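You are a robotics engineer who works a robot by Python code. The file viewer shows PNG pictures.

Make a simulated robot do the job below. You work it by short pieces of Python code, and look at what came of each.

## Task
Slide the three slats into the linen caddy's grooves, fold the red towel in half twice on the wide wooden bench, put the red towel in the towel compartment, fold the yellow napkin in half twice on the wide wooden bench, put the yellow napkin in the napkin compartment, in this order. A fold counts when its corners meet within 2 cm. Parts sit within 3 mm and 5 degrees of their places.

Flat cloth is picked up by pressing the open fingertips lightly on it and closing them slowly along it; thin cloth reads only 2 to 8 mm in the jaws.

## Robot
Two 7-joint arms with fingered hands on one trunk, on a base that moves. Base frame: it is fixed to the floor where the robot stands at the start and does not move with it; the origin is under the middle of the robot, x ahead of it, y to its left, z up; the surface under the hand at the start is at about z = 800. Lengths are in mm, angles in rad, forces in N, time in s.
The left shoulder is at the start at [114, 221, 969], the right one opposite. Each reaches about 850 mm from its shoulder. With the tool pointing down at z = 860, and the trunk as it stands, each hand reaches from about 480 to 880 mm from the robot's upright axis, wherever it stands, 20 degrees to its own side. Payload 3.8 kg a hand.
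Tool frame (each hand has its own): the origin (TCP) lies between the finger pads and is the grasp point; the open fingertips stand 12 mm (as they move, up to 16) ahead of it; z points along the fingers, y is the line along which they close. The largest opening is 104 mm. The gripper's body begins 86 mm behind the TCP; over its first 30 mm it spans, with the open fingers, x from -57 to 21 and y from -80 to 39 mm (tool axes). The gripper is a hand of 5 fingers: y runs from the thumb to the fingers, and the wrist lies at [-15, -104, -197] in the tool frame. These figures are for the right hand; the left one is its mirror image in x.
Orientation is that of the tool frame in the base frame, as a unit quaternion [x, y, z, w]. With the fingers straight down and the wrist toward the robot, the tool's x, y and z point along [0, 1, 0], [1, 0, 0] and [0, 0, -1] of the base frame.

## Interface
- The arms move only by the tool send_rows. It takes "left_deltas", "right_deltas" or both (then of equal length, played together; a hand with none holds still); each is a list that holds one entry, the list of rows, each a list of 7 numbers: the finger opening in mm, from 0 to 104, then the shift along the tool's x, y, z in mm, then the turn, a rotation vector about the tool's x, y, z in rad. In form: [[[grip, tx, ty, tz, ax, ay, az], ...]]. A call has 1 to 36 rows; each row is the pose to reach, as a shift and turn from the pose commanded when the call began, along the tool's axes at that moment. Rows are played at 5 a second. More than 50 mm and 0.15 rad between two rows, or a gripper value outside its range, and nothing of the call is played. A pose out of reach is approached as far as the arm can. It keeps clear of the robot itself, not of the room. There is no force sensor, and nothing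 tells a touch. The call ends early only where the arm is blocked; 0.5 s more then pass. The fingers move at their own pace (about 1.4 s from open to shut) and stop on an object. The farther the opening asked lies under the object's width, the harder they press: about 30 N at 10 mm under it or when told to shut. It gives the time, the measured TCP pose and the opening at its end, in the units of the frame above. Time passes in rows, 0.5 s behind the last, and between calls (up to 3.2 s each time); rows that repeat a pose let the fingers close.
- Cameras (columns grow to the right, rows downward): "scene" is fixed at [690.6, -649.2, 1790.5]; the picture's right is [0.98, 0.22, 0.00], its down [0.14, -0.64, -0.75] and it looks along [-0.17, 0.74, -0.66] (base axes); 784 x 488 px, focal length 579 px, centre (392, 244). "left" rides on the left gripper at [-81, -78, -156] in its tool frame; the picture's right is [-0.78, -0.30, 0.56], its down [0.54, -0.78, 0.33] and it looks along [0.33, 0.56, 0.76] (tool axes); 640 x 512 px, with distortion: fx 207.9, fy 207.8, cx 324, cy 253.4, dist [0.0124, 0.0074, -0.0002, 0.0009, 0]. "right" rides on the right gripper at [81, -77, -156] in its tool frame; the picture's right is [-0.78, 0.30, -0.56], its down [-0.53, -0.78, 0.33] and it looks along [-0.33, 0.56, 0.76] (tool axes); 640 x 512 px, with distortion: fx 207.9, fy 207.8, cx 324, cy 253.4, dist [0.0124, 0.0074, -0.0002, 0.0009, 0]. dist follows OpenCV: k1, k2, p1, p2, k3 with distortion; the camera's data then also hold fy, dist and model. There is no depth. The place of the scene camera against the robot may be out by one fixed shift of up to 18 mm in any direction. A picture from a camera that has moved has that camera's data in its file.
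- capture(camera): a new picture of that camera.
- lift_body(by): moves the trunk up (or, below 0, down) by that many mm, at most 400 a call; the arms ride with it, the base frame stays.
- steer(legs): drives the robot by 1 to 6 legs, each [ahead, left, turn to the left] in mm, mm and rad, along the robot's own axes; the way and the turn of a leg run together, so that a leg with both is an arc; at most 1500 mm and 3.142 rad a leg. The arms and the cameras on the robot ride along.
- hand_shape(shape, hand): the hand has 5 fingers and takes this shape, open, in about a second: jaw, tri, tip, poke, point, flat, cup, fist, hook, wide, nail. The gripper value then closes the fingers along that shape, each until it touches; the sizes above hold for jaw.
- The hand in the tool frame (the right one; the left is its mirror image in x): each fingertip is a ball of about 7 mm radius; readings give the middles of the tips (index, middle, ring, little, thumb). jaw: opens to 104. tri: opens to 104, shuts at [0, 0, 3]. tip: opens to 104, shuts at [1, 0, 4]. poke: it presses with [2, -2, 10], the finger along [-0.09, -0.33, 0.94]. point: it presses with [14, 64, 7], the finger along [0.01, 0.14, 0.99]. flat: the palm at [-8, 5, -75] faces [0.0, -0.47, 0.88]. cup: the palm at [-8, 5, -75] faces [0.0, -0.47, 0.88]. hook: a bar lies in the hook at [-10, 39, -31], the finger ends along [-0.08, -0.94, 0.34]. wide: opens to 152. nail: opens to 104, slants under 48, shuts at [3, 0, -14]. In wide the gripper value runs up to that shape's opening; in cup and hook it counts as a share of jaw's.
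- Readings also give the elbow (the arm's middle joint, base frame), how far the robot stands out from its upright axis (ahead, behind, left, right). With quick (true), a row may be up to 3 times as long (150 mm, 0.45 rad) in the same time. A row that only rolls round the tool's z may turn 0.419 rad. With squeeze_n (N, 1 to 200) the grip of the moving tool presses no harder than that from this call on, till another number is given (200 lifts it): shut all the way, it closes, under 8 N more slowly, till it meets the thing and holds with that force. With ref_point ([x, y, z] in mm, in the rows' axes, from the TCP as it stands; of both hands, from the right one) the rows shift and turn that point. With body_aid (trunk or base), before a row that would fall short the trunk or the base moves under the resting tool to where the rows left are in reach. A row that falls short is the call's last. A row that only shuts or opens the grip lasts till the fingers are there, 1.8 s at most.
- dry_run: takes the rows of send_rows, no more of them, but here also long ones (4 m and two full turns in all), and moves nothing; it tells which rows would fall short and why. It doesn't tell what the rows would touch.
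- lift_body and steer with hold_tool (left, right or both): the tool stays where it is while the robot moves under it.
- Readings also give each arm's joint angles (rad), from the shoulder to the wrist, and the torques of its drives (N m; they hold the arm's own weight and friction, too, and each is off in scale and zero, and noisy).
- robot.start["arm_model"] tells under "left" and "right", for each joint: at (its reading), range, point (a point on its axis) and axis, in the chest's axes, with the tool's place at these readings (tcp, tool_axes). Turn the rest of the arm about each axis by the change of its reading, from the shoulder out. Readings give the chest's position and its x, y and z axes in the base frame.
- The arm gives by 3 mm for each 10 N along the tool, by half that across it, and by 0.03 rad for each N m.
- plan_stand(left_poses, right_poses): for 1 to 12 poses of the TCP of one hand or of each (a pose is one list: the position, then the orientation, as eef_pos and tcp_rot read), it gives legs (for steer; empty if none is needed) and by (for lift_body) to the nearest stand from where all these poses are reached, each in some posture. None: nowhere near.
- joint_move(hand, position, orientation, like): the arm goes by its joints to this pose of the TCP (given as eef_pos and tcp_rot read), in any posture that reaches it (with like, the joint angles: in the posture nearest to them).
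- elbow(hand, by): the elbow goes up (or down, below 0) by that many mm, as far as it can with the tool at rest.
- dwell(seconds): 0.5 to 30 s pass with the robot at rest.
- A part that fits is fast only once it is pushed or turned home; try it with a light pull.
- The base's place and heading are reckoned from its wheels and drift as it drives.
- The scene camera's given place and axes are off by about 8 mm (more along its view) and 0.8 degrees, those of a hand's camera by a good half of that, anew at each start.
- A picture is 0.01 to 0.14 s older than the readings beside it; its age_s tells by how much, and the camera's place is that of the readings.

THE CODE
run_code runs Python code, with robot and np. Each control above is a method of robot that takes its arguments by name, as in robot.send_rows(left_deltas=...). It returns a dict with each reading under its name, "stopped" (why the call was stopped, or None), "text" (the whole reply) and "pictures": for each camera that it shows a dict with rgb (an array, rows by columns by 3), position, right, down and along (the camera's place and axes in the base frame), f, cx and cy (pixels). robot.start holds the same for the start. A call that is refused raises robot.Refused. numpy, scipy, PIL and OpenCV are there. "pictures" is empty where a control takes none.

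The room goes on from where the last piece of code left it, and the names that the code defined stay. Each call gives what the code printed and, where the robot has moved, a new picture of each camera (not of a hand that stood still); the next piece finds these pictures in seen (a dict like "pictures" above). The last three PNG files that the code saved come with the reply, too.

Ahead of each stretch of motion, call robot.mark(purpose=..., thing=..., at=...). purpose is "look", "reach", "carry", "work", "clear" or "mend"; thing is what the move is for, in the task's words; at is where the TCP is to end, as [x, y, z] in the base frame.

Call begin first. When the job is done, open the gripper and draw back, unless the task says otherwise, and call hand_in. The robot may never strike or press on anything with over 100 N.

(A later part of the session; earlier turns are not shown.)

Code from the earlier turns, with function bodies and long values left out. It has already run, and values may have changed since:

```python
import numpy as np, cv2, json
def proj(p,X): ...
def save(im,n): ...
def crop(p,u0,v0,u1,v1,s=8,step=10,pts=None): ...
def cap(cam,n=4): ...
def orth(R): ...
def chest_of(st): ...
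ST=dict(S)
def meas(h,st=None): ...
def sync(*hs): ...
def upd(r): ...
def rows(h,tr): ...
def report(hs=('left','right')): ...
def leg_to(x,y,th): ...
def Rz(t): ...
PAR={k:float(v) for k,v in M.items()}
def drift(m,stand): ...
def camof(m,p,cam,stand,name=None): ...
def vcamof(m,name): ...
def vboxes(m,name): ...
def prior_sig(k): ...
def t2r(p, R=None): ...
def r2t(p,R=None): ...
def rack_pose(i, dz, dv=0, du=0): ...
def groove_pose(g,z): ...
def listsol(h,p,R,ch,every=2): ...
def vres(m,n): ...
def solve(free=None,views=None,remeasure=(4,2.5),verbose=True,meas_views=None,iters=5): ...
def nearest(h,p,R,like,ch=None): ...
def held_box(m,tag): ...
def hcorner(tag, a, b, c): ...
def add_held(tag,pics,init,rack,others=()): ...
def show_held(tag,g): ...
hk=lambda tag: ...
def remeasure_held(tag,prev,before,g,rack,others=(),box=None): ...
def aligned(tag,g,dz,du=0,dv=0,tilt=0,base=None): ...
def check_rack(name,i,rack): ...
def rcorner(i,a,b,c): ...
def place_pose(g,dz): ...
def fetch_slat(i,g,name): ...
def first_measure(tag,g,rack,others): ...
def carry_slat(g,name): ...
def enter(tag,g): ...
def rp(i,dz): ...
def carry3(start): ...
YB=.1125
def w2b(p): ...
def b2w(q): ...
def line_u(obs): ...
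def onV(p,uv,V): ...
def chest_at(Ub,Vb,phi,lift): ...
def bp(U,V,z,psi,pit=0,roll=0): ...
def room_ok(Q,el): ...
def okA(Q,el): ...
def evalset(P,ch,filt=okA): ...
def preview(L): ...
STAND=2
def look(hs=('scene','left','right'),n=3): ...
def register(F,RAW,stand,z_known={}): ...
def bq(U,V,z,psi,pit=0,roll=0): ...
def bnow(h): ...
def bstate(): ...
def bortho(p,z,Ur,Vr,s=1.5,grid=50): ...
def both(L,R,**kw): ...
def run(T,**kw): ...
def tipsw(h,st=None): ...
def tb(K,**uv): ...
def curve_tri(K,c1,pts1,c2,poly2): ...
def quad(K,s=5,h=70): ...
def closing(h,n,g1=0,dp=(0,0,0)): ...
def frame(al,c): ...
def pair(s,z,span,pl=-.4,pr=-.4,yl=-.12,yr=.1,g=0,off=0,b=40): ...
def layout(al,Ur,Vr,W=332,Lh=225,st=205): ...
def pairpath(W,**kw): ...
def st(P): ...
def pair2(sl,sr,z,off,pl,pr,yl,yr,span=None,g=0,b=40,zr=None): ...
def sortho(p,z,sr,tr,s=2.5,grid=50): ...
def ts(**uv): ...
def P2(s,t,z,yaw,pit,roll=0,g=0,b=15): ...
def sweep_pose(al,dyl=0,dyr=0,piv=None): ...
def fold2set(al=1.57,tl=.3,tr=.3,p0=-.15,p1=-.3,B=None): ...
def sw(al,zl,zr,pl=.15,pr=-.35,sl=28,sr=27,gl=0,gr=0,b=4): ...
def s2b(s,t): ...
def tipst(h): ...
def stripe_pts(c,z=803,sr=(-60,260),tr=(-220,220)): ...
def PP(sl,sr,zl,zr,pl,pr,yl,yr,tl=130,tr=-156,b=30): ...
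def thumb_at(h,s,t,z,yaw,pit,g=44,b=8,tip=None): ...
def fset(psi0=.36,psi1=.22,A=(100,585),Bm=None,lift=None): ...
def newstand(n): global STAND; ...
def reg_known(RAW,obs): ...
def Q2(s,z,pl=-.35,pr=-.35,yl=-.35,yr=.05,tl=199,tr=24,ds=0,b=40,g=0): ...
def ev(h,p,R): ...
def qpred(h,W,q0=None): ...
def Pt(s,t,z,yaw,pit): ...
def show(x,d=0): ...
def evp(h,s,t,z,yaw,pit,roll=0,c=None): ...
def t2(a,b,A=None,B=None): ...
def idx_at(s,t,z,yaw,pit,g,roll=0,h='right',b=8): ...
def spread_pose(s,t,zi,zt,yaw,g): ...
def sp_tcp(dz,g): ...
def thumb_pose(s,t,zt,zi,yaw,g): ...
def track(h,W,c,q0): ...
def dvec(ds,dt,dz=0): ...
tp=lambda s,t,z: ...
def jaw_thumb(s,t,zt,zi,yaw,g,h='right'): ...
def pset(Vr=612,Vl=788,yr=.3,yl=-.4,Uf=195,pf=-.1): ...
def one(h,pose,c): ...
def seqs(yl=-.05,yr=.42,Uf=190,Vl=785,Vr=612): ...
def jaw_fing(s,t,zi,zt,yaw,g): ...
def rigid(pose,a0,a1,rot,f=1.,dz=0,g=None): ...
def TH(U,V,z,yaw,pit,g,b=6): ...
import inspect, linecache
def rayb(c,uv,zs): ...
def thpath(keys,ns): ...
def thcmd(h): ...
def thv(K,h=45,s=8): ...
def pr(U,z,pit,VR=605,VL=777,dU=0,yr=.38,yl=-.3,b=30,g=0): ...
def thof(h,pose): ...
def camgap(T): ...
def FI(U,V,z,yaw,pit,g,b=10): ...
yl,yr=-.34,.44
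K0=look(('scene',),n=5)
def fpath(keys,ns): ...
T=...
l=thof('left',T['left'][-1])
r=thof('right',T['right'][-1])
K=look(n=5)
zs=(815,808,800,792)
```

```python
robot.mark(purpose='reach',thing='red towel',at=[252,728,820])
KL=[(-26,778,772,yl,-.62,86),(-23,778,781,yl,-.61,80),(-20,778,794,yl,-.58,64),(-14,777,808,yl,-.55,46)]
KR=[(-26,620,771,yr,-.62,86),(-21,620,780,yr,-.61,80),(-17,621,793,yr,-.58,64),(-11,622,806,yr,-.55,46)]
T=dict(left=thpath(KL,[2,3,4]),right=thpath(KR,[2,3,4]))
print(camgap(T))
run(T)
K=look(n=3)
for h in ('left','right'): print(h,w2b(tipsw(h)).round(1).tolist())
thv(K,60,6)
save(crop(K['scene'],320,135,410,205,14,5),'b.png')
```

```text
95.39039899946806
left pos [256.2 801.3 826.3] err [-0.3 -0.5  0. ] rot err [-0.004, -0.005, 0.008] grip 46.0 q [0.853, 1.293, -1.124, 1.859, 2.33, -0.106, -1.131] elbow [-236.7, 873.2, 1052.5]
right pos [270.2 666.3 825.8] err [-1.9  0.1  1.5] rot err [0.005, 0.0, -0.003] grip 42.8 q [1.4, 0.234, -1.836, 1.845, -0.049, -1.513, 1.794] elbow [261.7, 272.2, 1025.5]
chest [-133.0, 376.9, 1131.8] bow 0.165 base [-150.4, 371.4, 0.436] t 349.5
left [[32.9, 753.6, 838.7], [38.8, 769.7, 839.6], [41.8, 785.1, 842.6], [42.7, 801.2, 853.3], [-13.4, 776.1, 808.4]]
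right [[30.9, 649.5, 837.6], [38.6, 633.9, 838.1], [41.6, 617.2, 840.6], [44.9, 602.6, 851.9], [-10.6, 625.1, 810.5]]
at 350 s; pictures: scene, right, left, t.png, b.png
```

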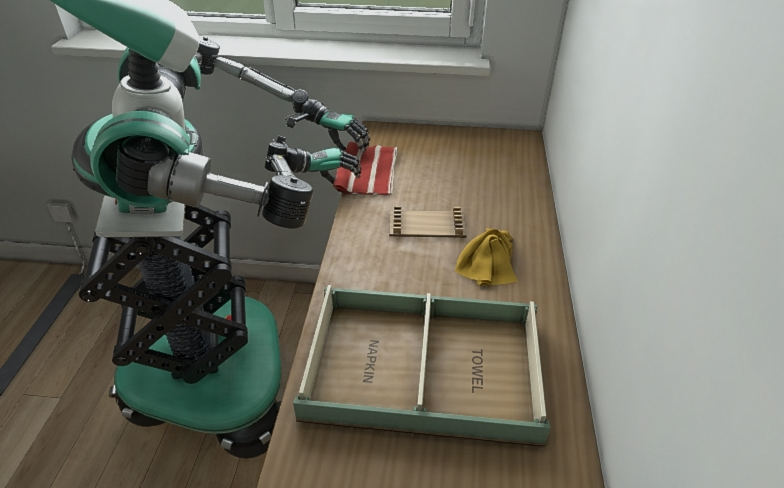

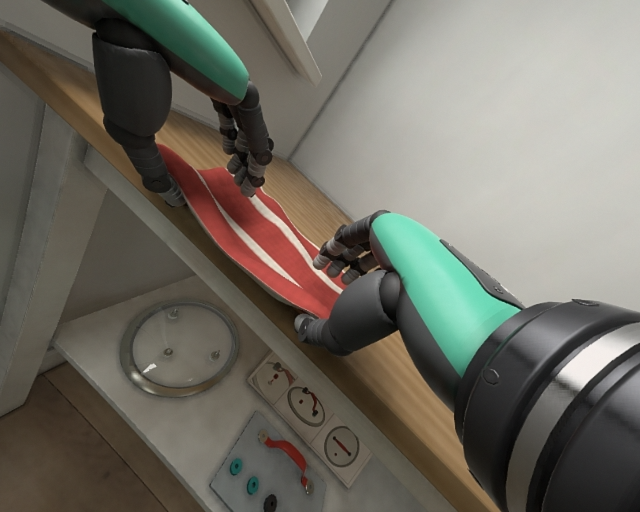

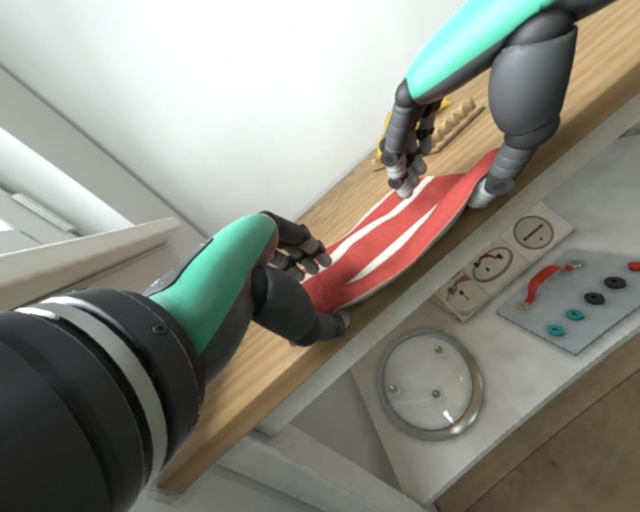

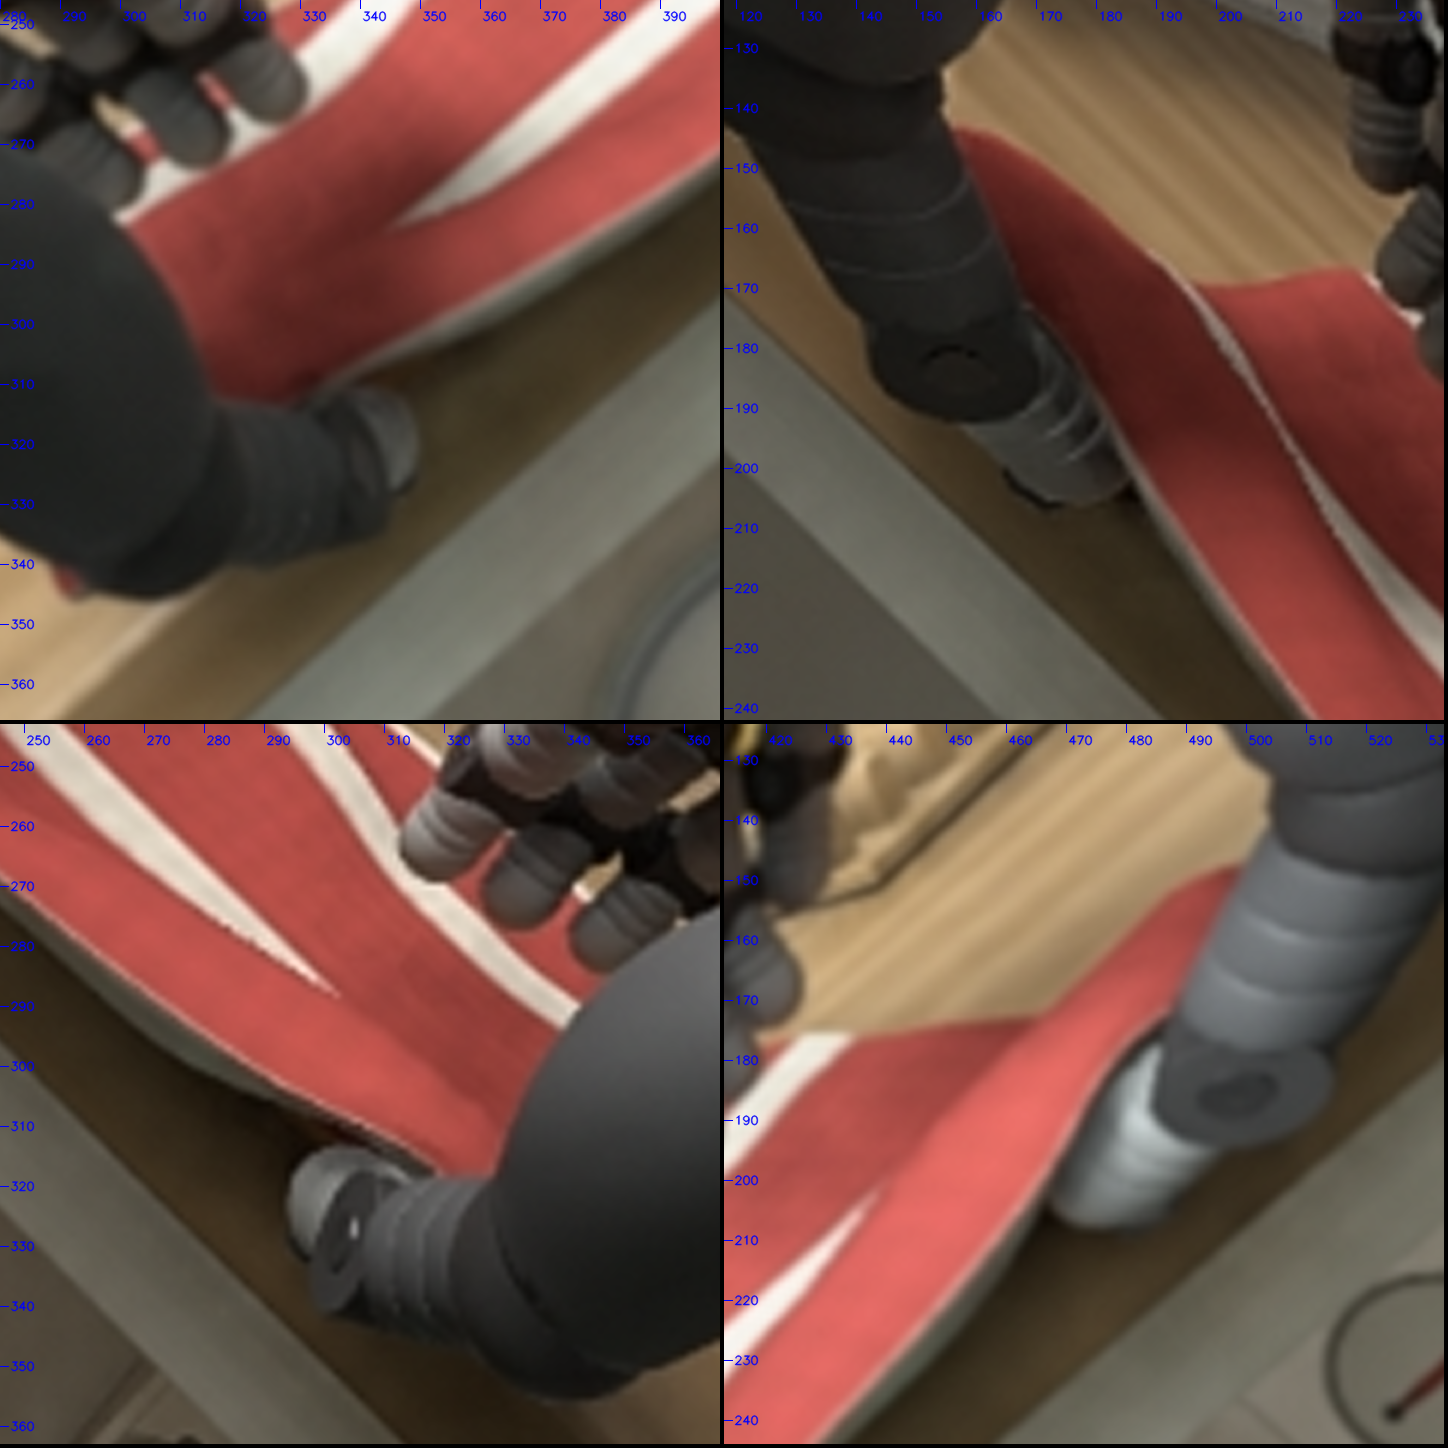

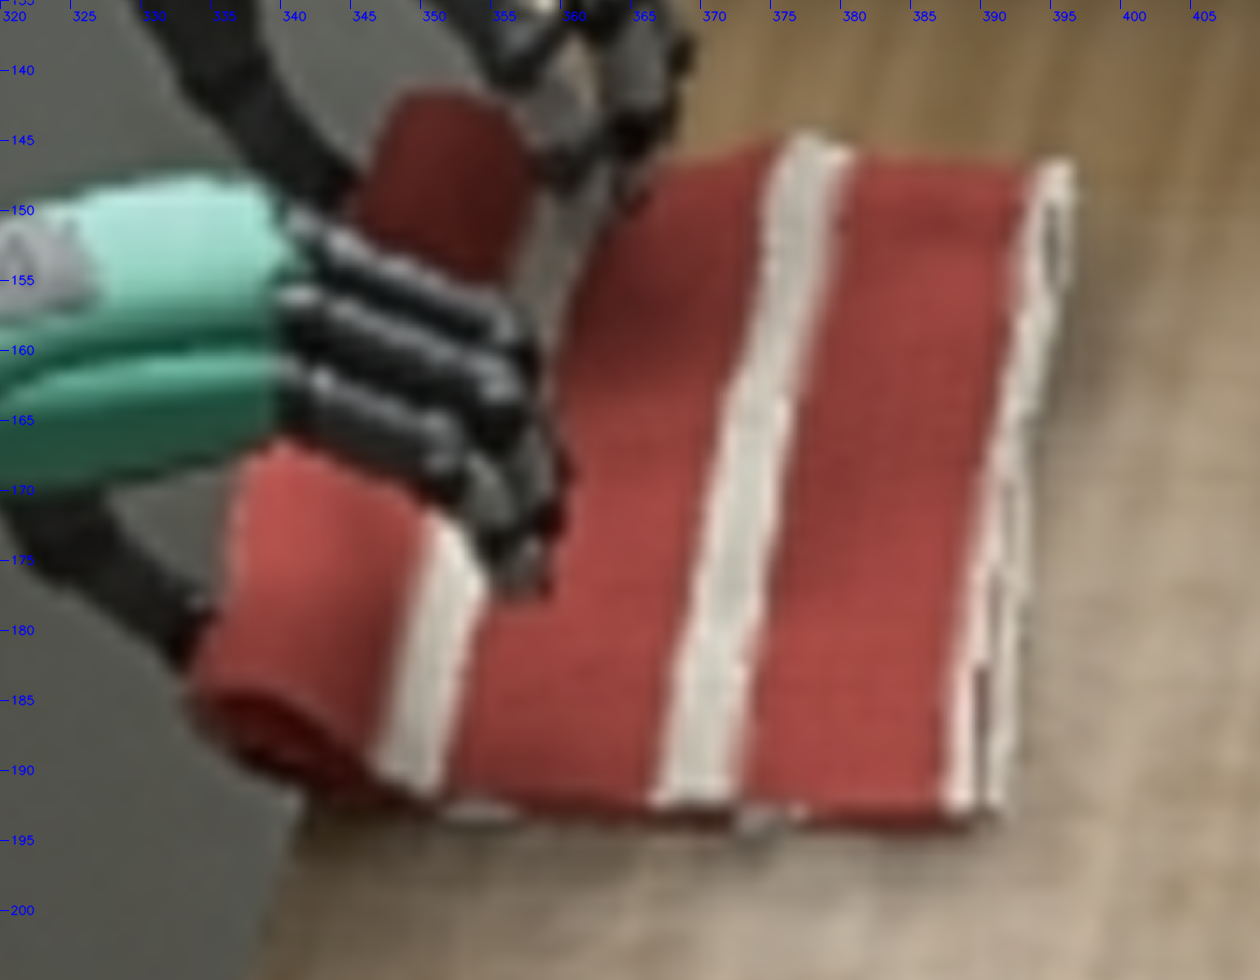

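```python
KL=[(-14,777,808,yl,-.55,46),(-11,777,811,yl,-.55,24),(-10,777,814,yl,-.55,0)]
KR=[(-11,622,806,yr,-.55,46),(-8,623,808,yr,-.55,24),(-7,623,812,yr,-.55,0)]
T=dict(left=thpath(KL,[3,5]),right=thpath(KR,[3,5]))
run(T)
K=look(n=3)
for h in ('left','right'): print(h,w2b(tipsw(h)).round(1).tolist(),w2b(r2t(meas(h)[0])).round(1))
thv(K,60,6)
save(crop(K['scene'],320,135,410,205,14,5),'b.png')
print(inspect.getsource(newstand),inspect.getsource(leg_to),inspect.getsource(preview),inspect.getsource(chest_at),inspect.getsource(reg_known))
```

```text
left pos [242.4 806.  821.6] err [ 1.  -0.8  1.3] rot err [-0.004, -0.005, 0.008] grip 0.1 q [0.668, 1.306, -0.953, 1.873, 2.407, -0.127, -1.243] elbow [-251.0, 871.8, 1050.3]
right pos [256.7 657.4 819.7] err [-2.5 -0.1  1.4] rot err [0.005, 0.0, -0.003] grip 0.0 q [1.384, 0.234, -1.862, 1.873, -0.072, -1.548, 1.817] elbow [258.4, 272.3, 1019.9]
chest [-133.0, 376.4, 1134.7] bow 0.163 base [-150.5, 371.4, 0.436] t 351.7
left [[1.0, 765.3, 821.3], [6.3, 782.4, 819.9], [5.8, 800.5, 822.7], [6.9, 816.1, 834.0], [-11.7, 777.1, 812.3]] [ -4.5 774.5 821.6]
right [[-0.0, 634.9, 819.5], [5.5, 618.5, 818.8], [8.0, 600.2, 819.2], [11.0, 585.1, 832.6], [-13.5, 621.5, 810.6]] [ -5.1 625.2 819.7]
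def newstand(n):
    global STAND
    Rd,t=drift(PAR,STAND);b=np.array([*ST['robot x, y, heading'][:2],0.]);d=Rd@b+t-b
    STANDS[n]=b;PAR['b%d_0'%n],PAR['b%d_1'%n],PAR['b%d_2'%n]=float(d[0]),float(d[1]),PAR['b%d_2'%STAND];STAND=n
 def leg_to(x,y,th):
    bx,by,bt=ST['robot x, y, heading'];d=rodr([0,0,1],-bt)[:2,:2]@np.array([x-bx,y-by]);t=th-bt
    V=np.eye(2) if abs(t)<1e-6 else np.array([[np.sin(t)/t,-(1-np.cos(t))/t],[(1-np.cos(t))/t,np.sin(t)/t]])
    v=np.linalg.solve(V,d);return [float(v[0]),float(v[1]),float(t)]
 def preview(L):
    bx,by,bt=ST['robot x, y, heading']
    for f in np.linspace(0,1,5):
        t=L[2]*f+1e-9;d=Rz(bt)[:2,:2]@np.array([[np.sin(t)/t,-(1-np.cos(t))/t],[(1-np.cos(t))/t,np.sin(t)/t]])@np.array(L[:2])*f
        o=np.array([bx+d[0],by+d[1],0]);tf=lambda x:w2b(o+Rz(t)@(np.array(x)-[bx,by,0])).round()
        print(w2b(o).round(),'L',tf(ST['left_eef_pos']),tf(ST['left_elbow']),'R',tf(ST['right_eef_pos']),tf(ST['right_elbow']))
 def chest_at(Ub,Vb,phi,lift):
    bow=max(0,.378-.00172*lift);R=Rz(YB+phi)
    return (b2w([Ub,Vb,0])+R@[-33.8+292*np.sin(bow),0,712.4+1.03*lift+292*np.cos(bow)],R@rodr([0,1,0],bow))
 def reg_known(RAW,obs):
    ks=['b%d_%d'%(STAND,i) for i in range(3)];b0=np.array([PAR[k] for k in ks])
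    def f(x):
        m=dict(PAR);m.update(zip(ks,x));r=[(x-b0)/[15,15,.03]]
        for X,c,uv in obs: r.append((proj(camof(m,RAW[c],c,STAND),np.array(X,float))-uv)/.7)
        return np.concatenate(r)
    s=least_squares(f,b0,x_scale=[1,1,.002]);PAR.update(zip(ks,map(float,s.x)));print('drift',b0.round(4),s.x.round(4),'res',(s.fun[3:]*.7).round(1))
at 352 s; pictures: scene, right, left, t.png, b.png
```

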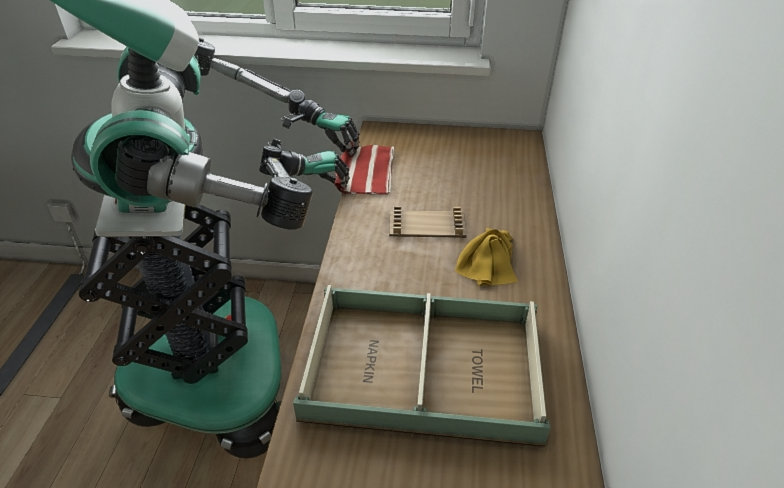

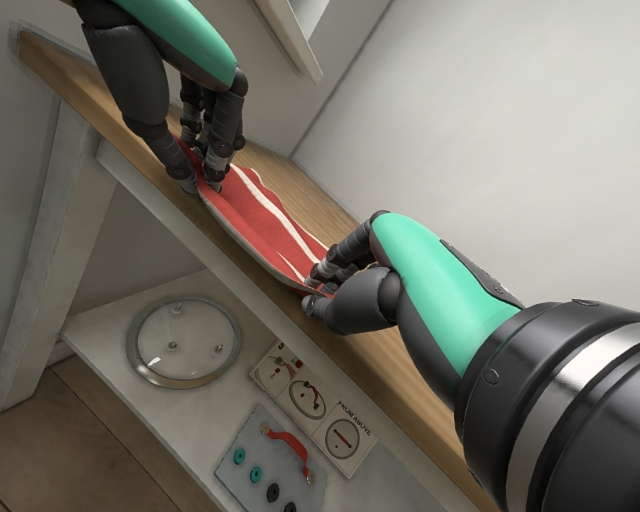

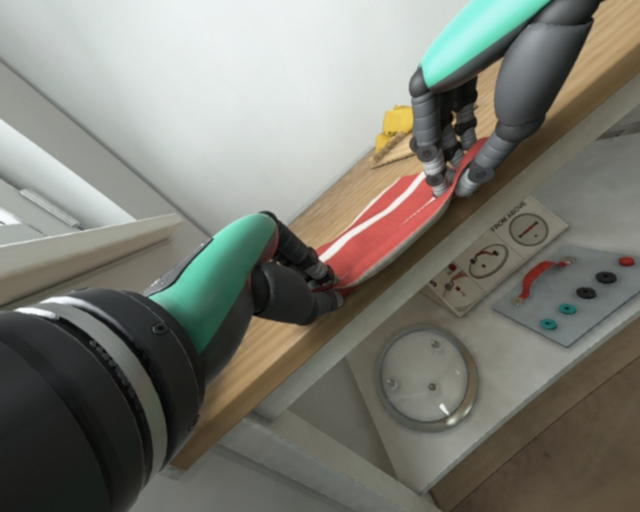

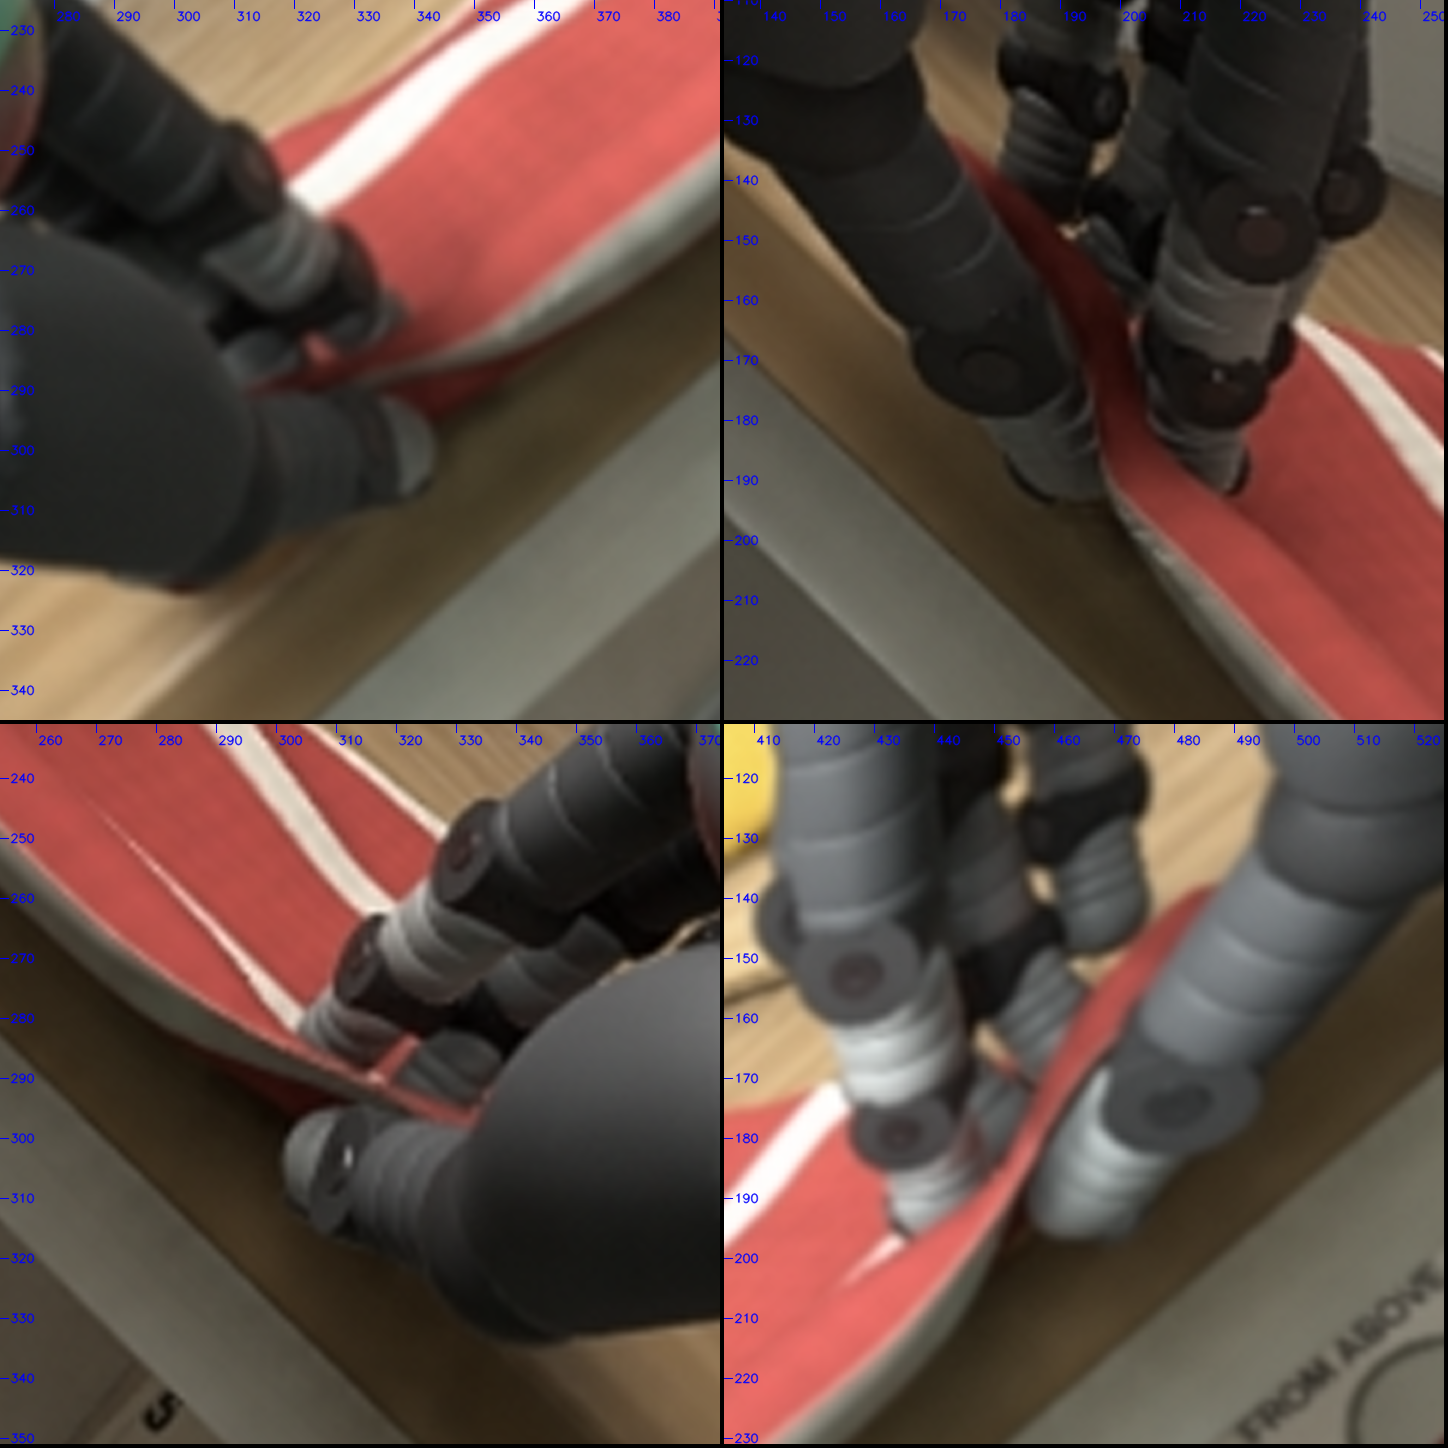

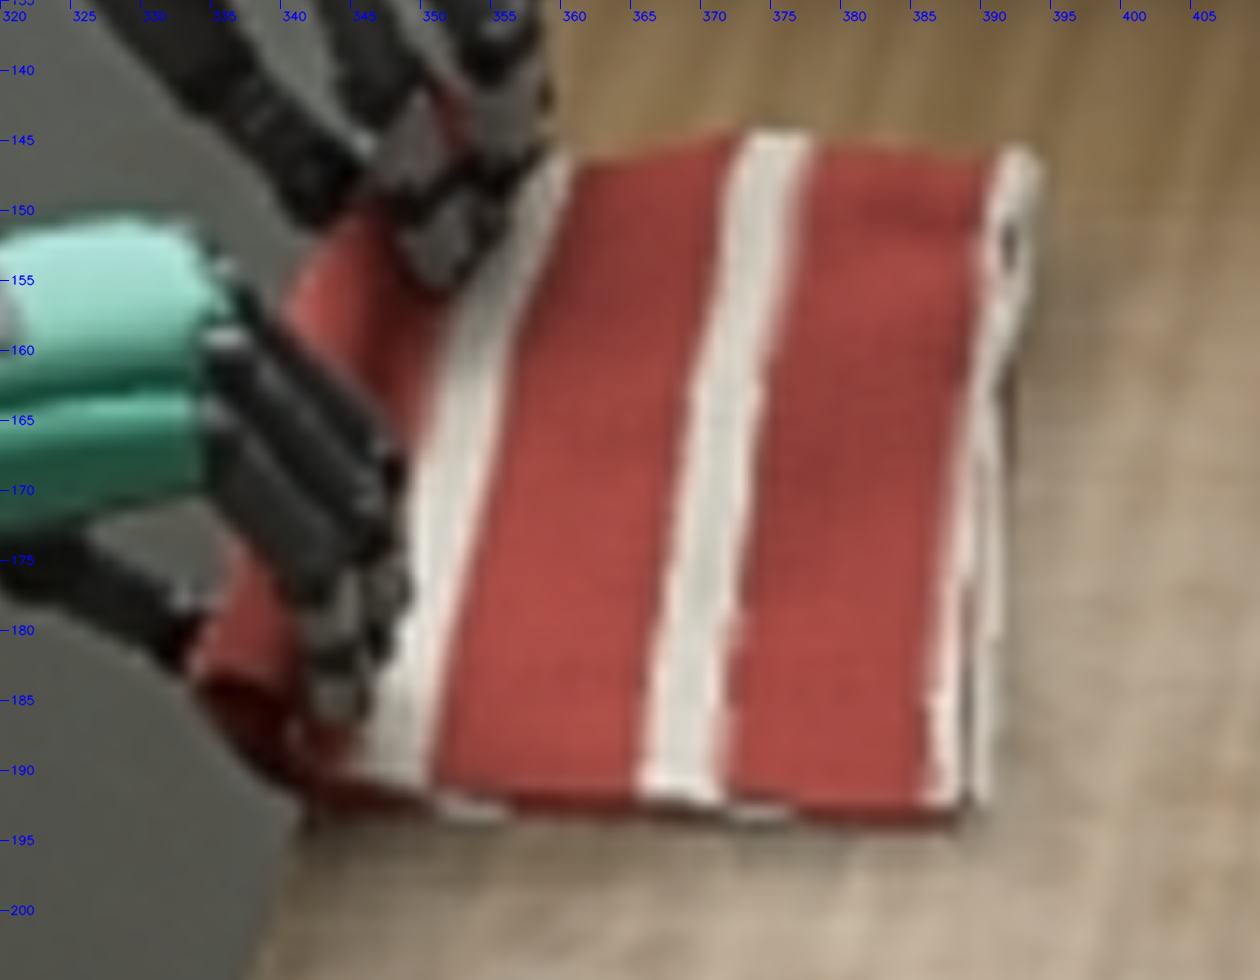

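```python
def base_now():
    b=w2b(r2t(np.array([*ST['robot x, y, heading'][:2],0.])));return b[0],b[1],ST['robot x, y, heading'][2]+PAR['b%d_2'%STAND]-YB
print(base_now())
NS=(-265,60,-.06)
def lay(U,z,pit,Vc=7,D=150,yl=-.36,yr=.44): return (bp(U,Vc+D/2,z,yl,pit),bp(U,Vc-D/2,z,yr,pit))
seq=[lay(280,1055,-.4),lay(290,965,-.4),lay(360,930,-.38),lay(420,870,-.35),lay(445,832,-.3)]
for lift in (130,):
    c=chest_at(*NS,lift);print(c[0],chest_of(ST)[0])
    for i,h in enumerate(('left','right')):
        print(h,track(h,[s[i] for s in seq],c,[1.5,.5,-1.6,1.8,1.2,-.9,.3] if h=='left' else ST['right_joint angles']))
def from_stand(pose,S):
    """pose (true world) as it is held at stand S -> commanded pose at the present stand"""
    u,v,ph=base_now();P=w2b(pose[0]);a=ph-S[2]
    xy=np.array([u,v])+Rz(a)[:2,:2]@(P[:2]-S[:2])
    return t2r(b2w([*xy,P[2]]),Rz(a)@pose[1])
C=[(*from_stand(p,NS),0,10) for p in seq[0]]
print([w2b(r2t(c[0])).round() for c in C])
W=[(P2(20,774,880,yl,-.5,0,0,25),P2(20,624,878,yr,-.5,0,0,25)),(P2(60,774,975,yl,-.42,0,0,30),P2(60,624,975,yr,-.42,0,0,30))]
# turn and shift the pair as one rigid thing, so the grip width stays
a0=np.array([60,699.]);a1=np.mean([w2b(r2t(c[0]))[:2] for c in C],0);rot=base_now()[2]-NS[2]
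for f in (.25,.5,.75,1.):
    W.append(tuple((*rigid(p,a0,a1,rot,f,dz=80*min(1,f*1.6)),15) for p in W[1]))
T=pairpath(W,v=24)
print(len(T['left']),camgap(T),[round(np.linalg.norm(a[0]-b[0]),1) for a,b in zip(T['left'],T['right'])])
for h in T:
    for q,e in qpred(h,T[h][::3]+T[h][-1:]): print(q,e)
print(robot.dry_run(**{h+'_deltas':[rows(h,T[h])] for h in T})['text'][:60])
```

```text
(np.float64(-438.8135528520481), np.float64(381.2280767927844), 0.33604194738454435)
[  74.41   68.12 1134.83] [-133.   376.4 1134.7]
left [(0.38, 2.13, 0.83, [27, 460, 1110]), (0.4, 2.12, 0.84, [17, 463, 1067]), (0.7, 1.82, 0.72, [33, 435, 1049]), (0.98, 1.47, 0.57, [48, 397, 1032]), (0.87, 1.25, 0.47, [58, 369, 1027])]
right [(0.43, 2.09, 1.04, [-70, -411, 1139]), (0.44, 2.07, 1.03, [-69, -410, 1110]), (0.76, 1.75, 0.85, [-28, -377, 1101]), (0.98, 1.38, 0.65, [7, -332, 1078]), (0.92, 1.14, 0.52, [26, -298, 1068])]
[array([  56.,  612., 1055.]), array([ 113.,  473., 1055.])]
17 101.80305832042666 [np.float64(150.3), np.float64(150.2), np.float64(150.1), np.float64(150.0), np.float64(150.0), np.float64(150.0), np.float64(150.0), np.float64(149.9), np.float64(149.8), np.float64(150.0), np.float64(149.8), np.float64(149.9), np.float64(150.2), np.float64(149.8), np.float64(150.7), np.float64(150.1), np.float64(150.0)]
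[ 0.68  1.31 -0.95  1.87  2.29 -0.15 -1.13] [-487.  887. 1051.]
[ 0.91  1.3  -0.99  1.89  1.68 -0.31 -0.41] [-470.  892. 1064.]
[ 1.13  1.22 -1.    1.85  1.57 -0.55 -0.22] [-440.  893. 1072.]
[ 1.18  1.13 -0.89  1.95  1.25 -0.75  0.19] [-415.  890. 1068.]
[ 1.3   1.01 -0.92  2.1   0.93 -1.01  0.62] [-377.  883. 1071.]
[ 1.37  0.79 -0.99  2.17  0.67 -1.33  0.93] [-318.  857. 1065.]
[ 1.4   0.78 -1.02  2.17  0.66 -1.34  0.97] [-313.  855. 1070.]
[ 1.41  0.24 -1.86  1.87 -0.04 -1.54  1.81] [ -40.  240. 1028.]
[ 1.48  0.3  -1.71  1.93  0.12 -1.51  1.67] [ -30.  224. 1053.]
[ 1.6   0.34 -1.58  1.92  0.35 -1.48  1.54] [ -21.  216. 1090.]
[ 1.69  0.52 -1.5   2.01  0.53 -1.36  1.38] [ -19.  164. 1120.]
[ 1.72  0.78 -1.39  2.11  0.72 -1.16  1.13] [ -35.   89. 1130.]
[ 1.64  1.02 -1.27  2.13  0.96 -0.94  0.78] [ -67.   26. 1121.]
[ 1.61  1.04 -1.24  2.12  0.99 -0.92  0.74] [ -70.   21. 1117.]
every row is in reach
left fingertips at the last pose, as n
at 354 s; pictures: scene
```

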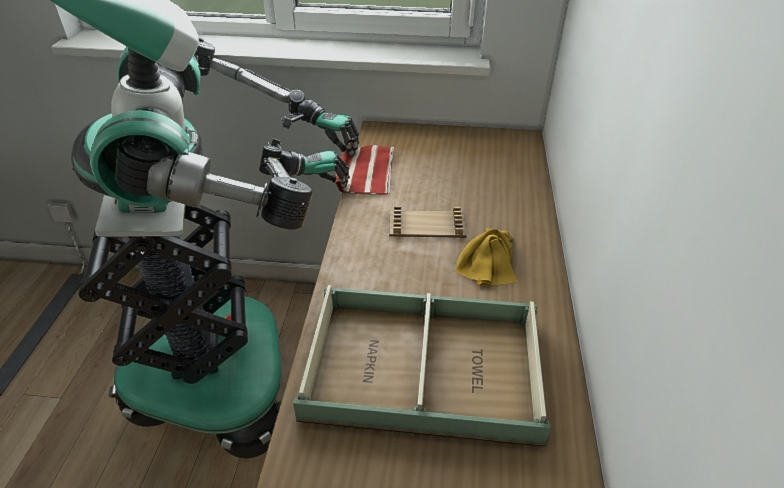

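```python
robot.mark(purpose='carry',thing='red towel',at=[355,575,1055])
run(T)
K=look(n=4)
u=proj(K['scene'],r2t((meas('left')[0]+meas('right')[0])/2));print(u)
save(crop(K['scene'],int(u[0])-50,int(u[1])-45,int(u[0])+50,int(u[1])+75,10,10),'b.png')
thv(K,90,4)
```

```text
left pos [ 321.2  650.3 1055.6] err [2.8 0.2 0.6] rot err [-0.002, -0.006, 0.006] grip 0.1 q [1.775, 0.862, -1.398, 2.168, 0.757, -1.196, 1.161] elbow [-84.0, 868.8, 1140.3]
right pos [ 388.1  517.2 1055. ] err [-1.6 -1.   0. ] rot err [0.007, 0.001, -0.003] grip 0.0 q [1.716, 1.059, -1.34, 2.14, 0.997, -0.89, 0.785] elbow [249.3, 45.1, 1127.1]
chest [-132.3, 377.8, 1131.4] bow 0.166 base [-150.5, 371.5, 0.436] t 357.5
[367.72 122.48]
at 358 s; pictures: scene, right, left, b.png, t.png
```

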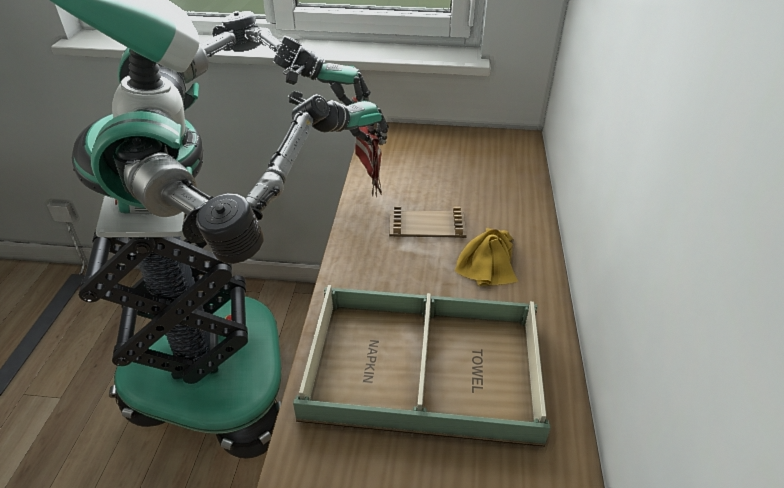

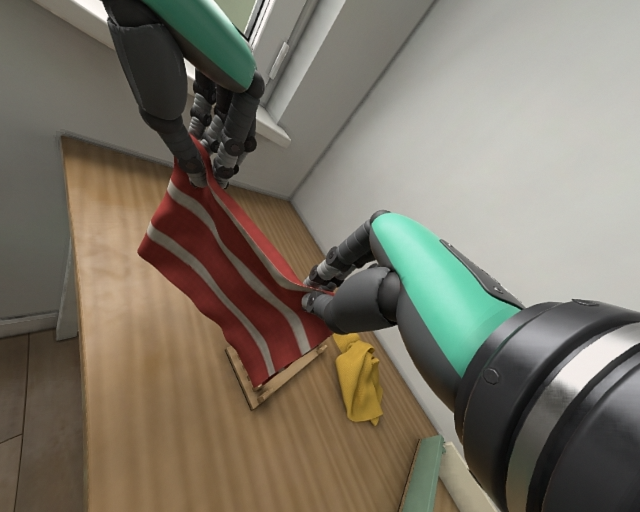

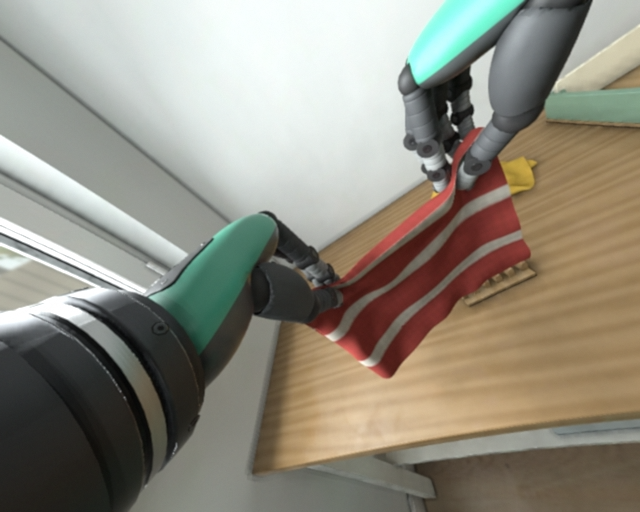

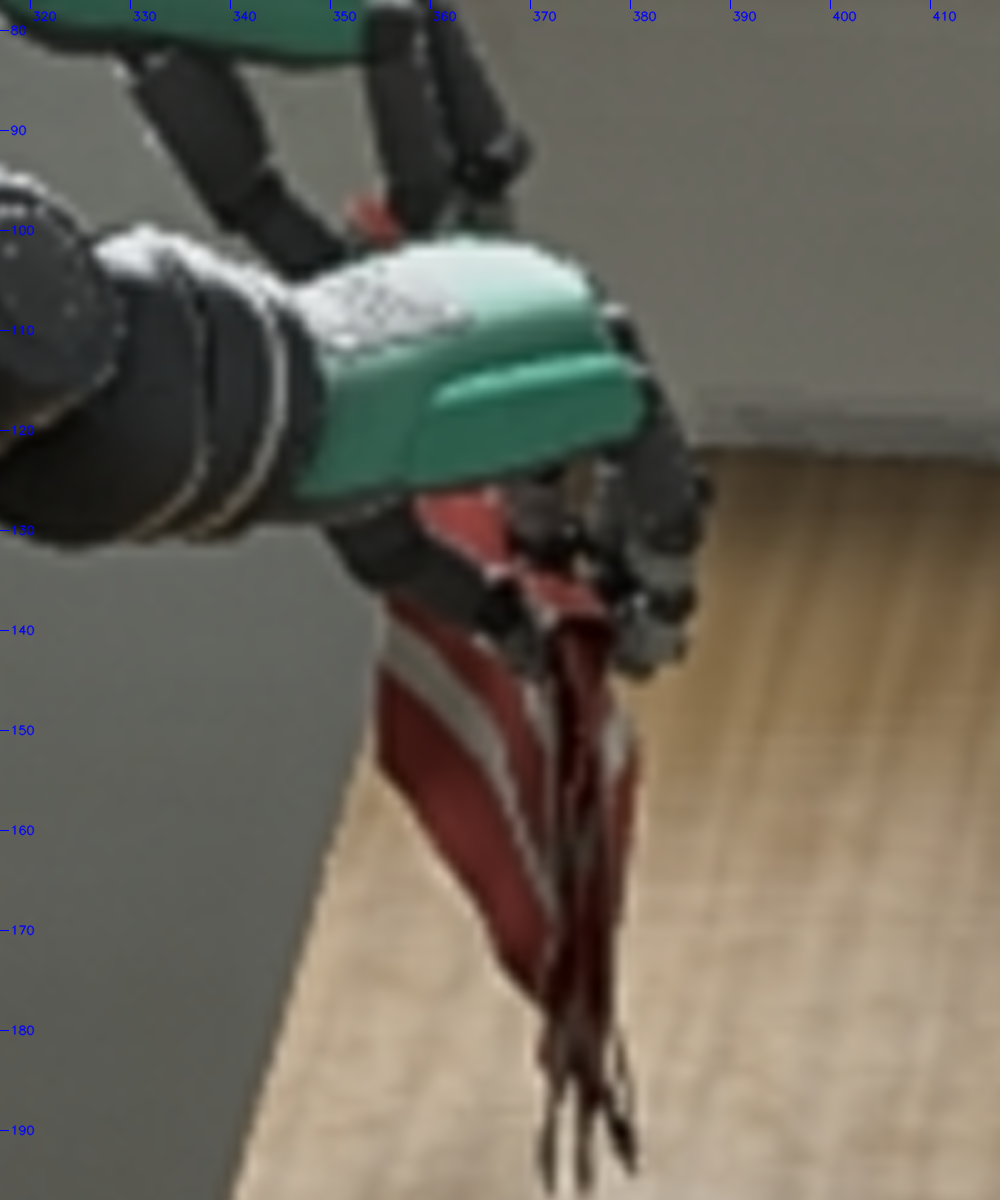

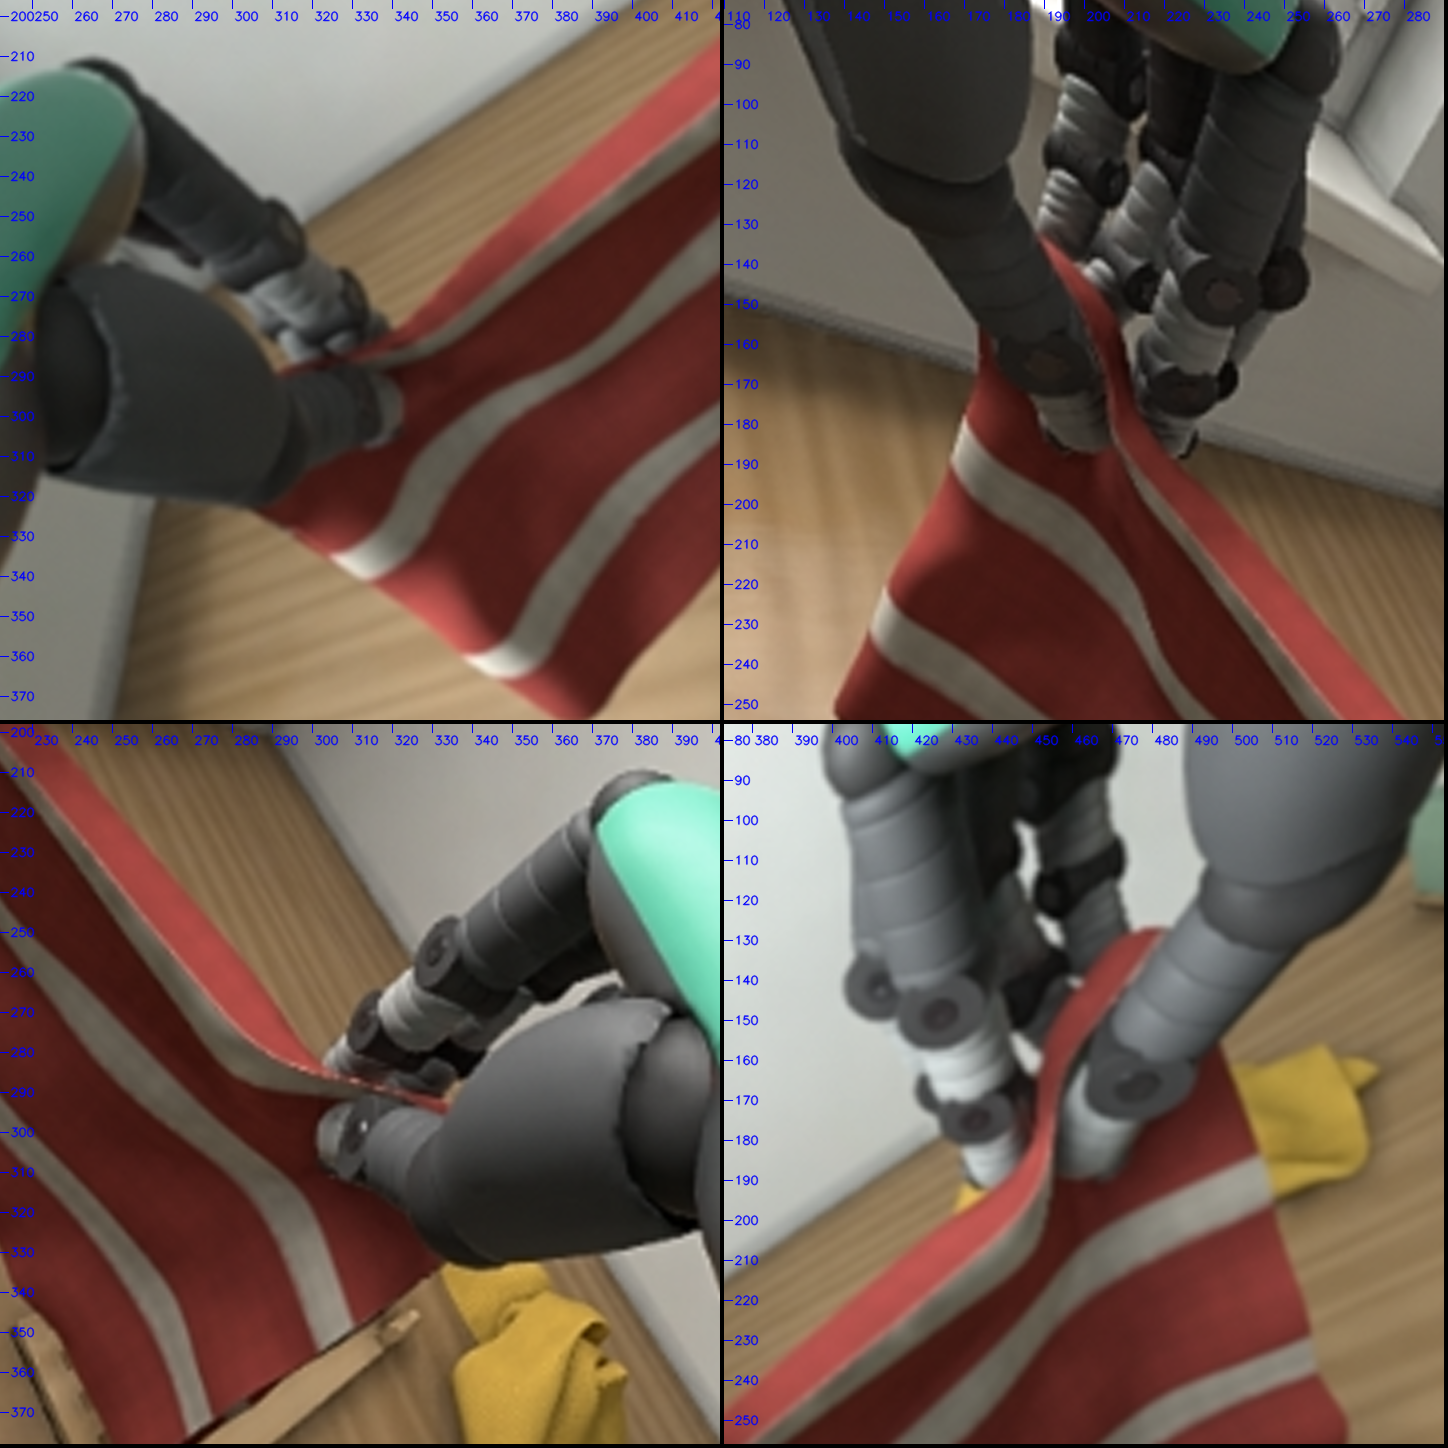

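```python
KN1=K
print(tb(K,right=(257,390),scene=(372,196)),tb(K,left=(387,377),right=(138,254)))
b=t2r(b2w([NS[0],NS[1],0]));Lg=leg_to(b[0],b[1],YB+NS[2]-PAR['b%d_2'%STAND]);print(Lg);preview(Lg)
robot.mark(purpose='carry',thing='red towel',at=t2r(b2w([280,7,1055])).round().tolist())
r=upd(robot.steer(legs=[Lg]));print(r['stopped']);sync();newstand(5);report();print(base_now())
RAW={c:cap(c,4) for c in ('scene','left','right')}
K={c:camof(PAR,RAW[c],c,STAND) for c in RAW}
for h in ('left','right'): print(h,w2b(r2t(meas(h)[0])).round(1))
```

```text
(array([108.9, 431. , 913.4]), [[-0.8, 1.2], [0.4, -0.3]]) (array([ 38.5, 638.6, 898.5]), [[1.1, 1.4], [1.7, -0.9]])
[128.78145736658382, -344.4308488922827, -0.3960419473845443]
[-443.  386.    0.] L [  57.  610. 1056.] [-321.  873. 1140.] R [ 108.  470. 1055.] [ -83.   17. 1127.]
[-389.  312.    0.] L [ 131.  485. 1056.] [-220.  784. 1140.] R [ 168.  341. 1055.] [ -67.  -91. 1127.]
[-342.  233.    0.] L [ 192.  354. 1056.] [-127.  686. 1140.] R [ 215.  207. 1055.] [ -61. -200. 1127.]
[-304.  149.    0.] L [ 240.  217. 1056.] [ -45.  579. 1140.] R [ 248.   69. 1055.] [ -67. -309. 1127.]
[-274.   63.    0.] L [ 274.   76. 1056.] [  27.  465. 1140.] R [ 268.  -72. 1055.] [ -83. -417. 1127.]
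None
left pos [ 599.2  149.  1054.4] err [0. 0. 0.] rot err [0.0, 0.0, 0.0] grip 0.1 q [1.77, 0.86, -1.403, 2.164, 0.757, -1.196, 1.159] elbow [308.4, 505.2, 1140.3]
right pos [ 608.7    0.9 1055.2] err [0. 0. 0.] rot err [0.0, 0.0, 0.0] grip 0.0 q [1.724, 1.061, -1.36, 2.142, 0.991, -0.885, 0.792] elbow [302.5, -381.8, 1134.4]
chest [74.2, 71.4, 1133.7] bow 0.163 base [59.7, 71.2, 0.044] t 361.0
(np.float64(-259.620259186161), np.float64(61.55035860590303), -0.055958052615455695)
left [ 285.    85.1 1054.4]
right [ 279.6  -63.2 1055.2]
at 362 s; pictures: scene, right, left
```

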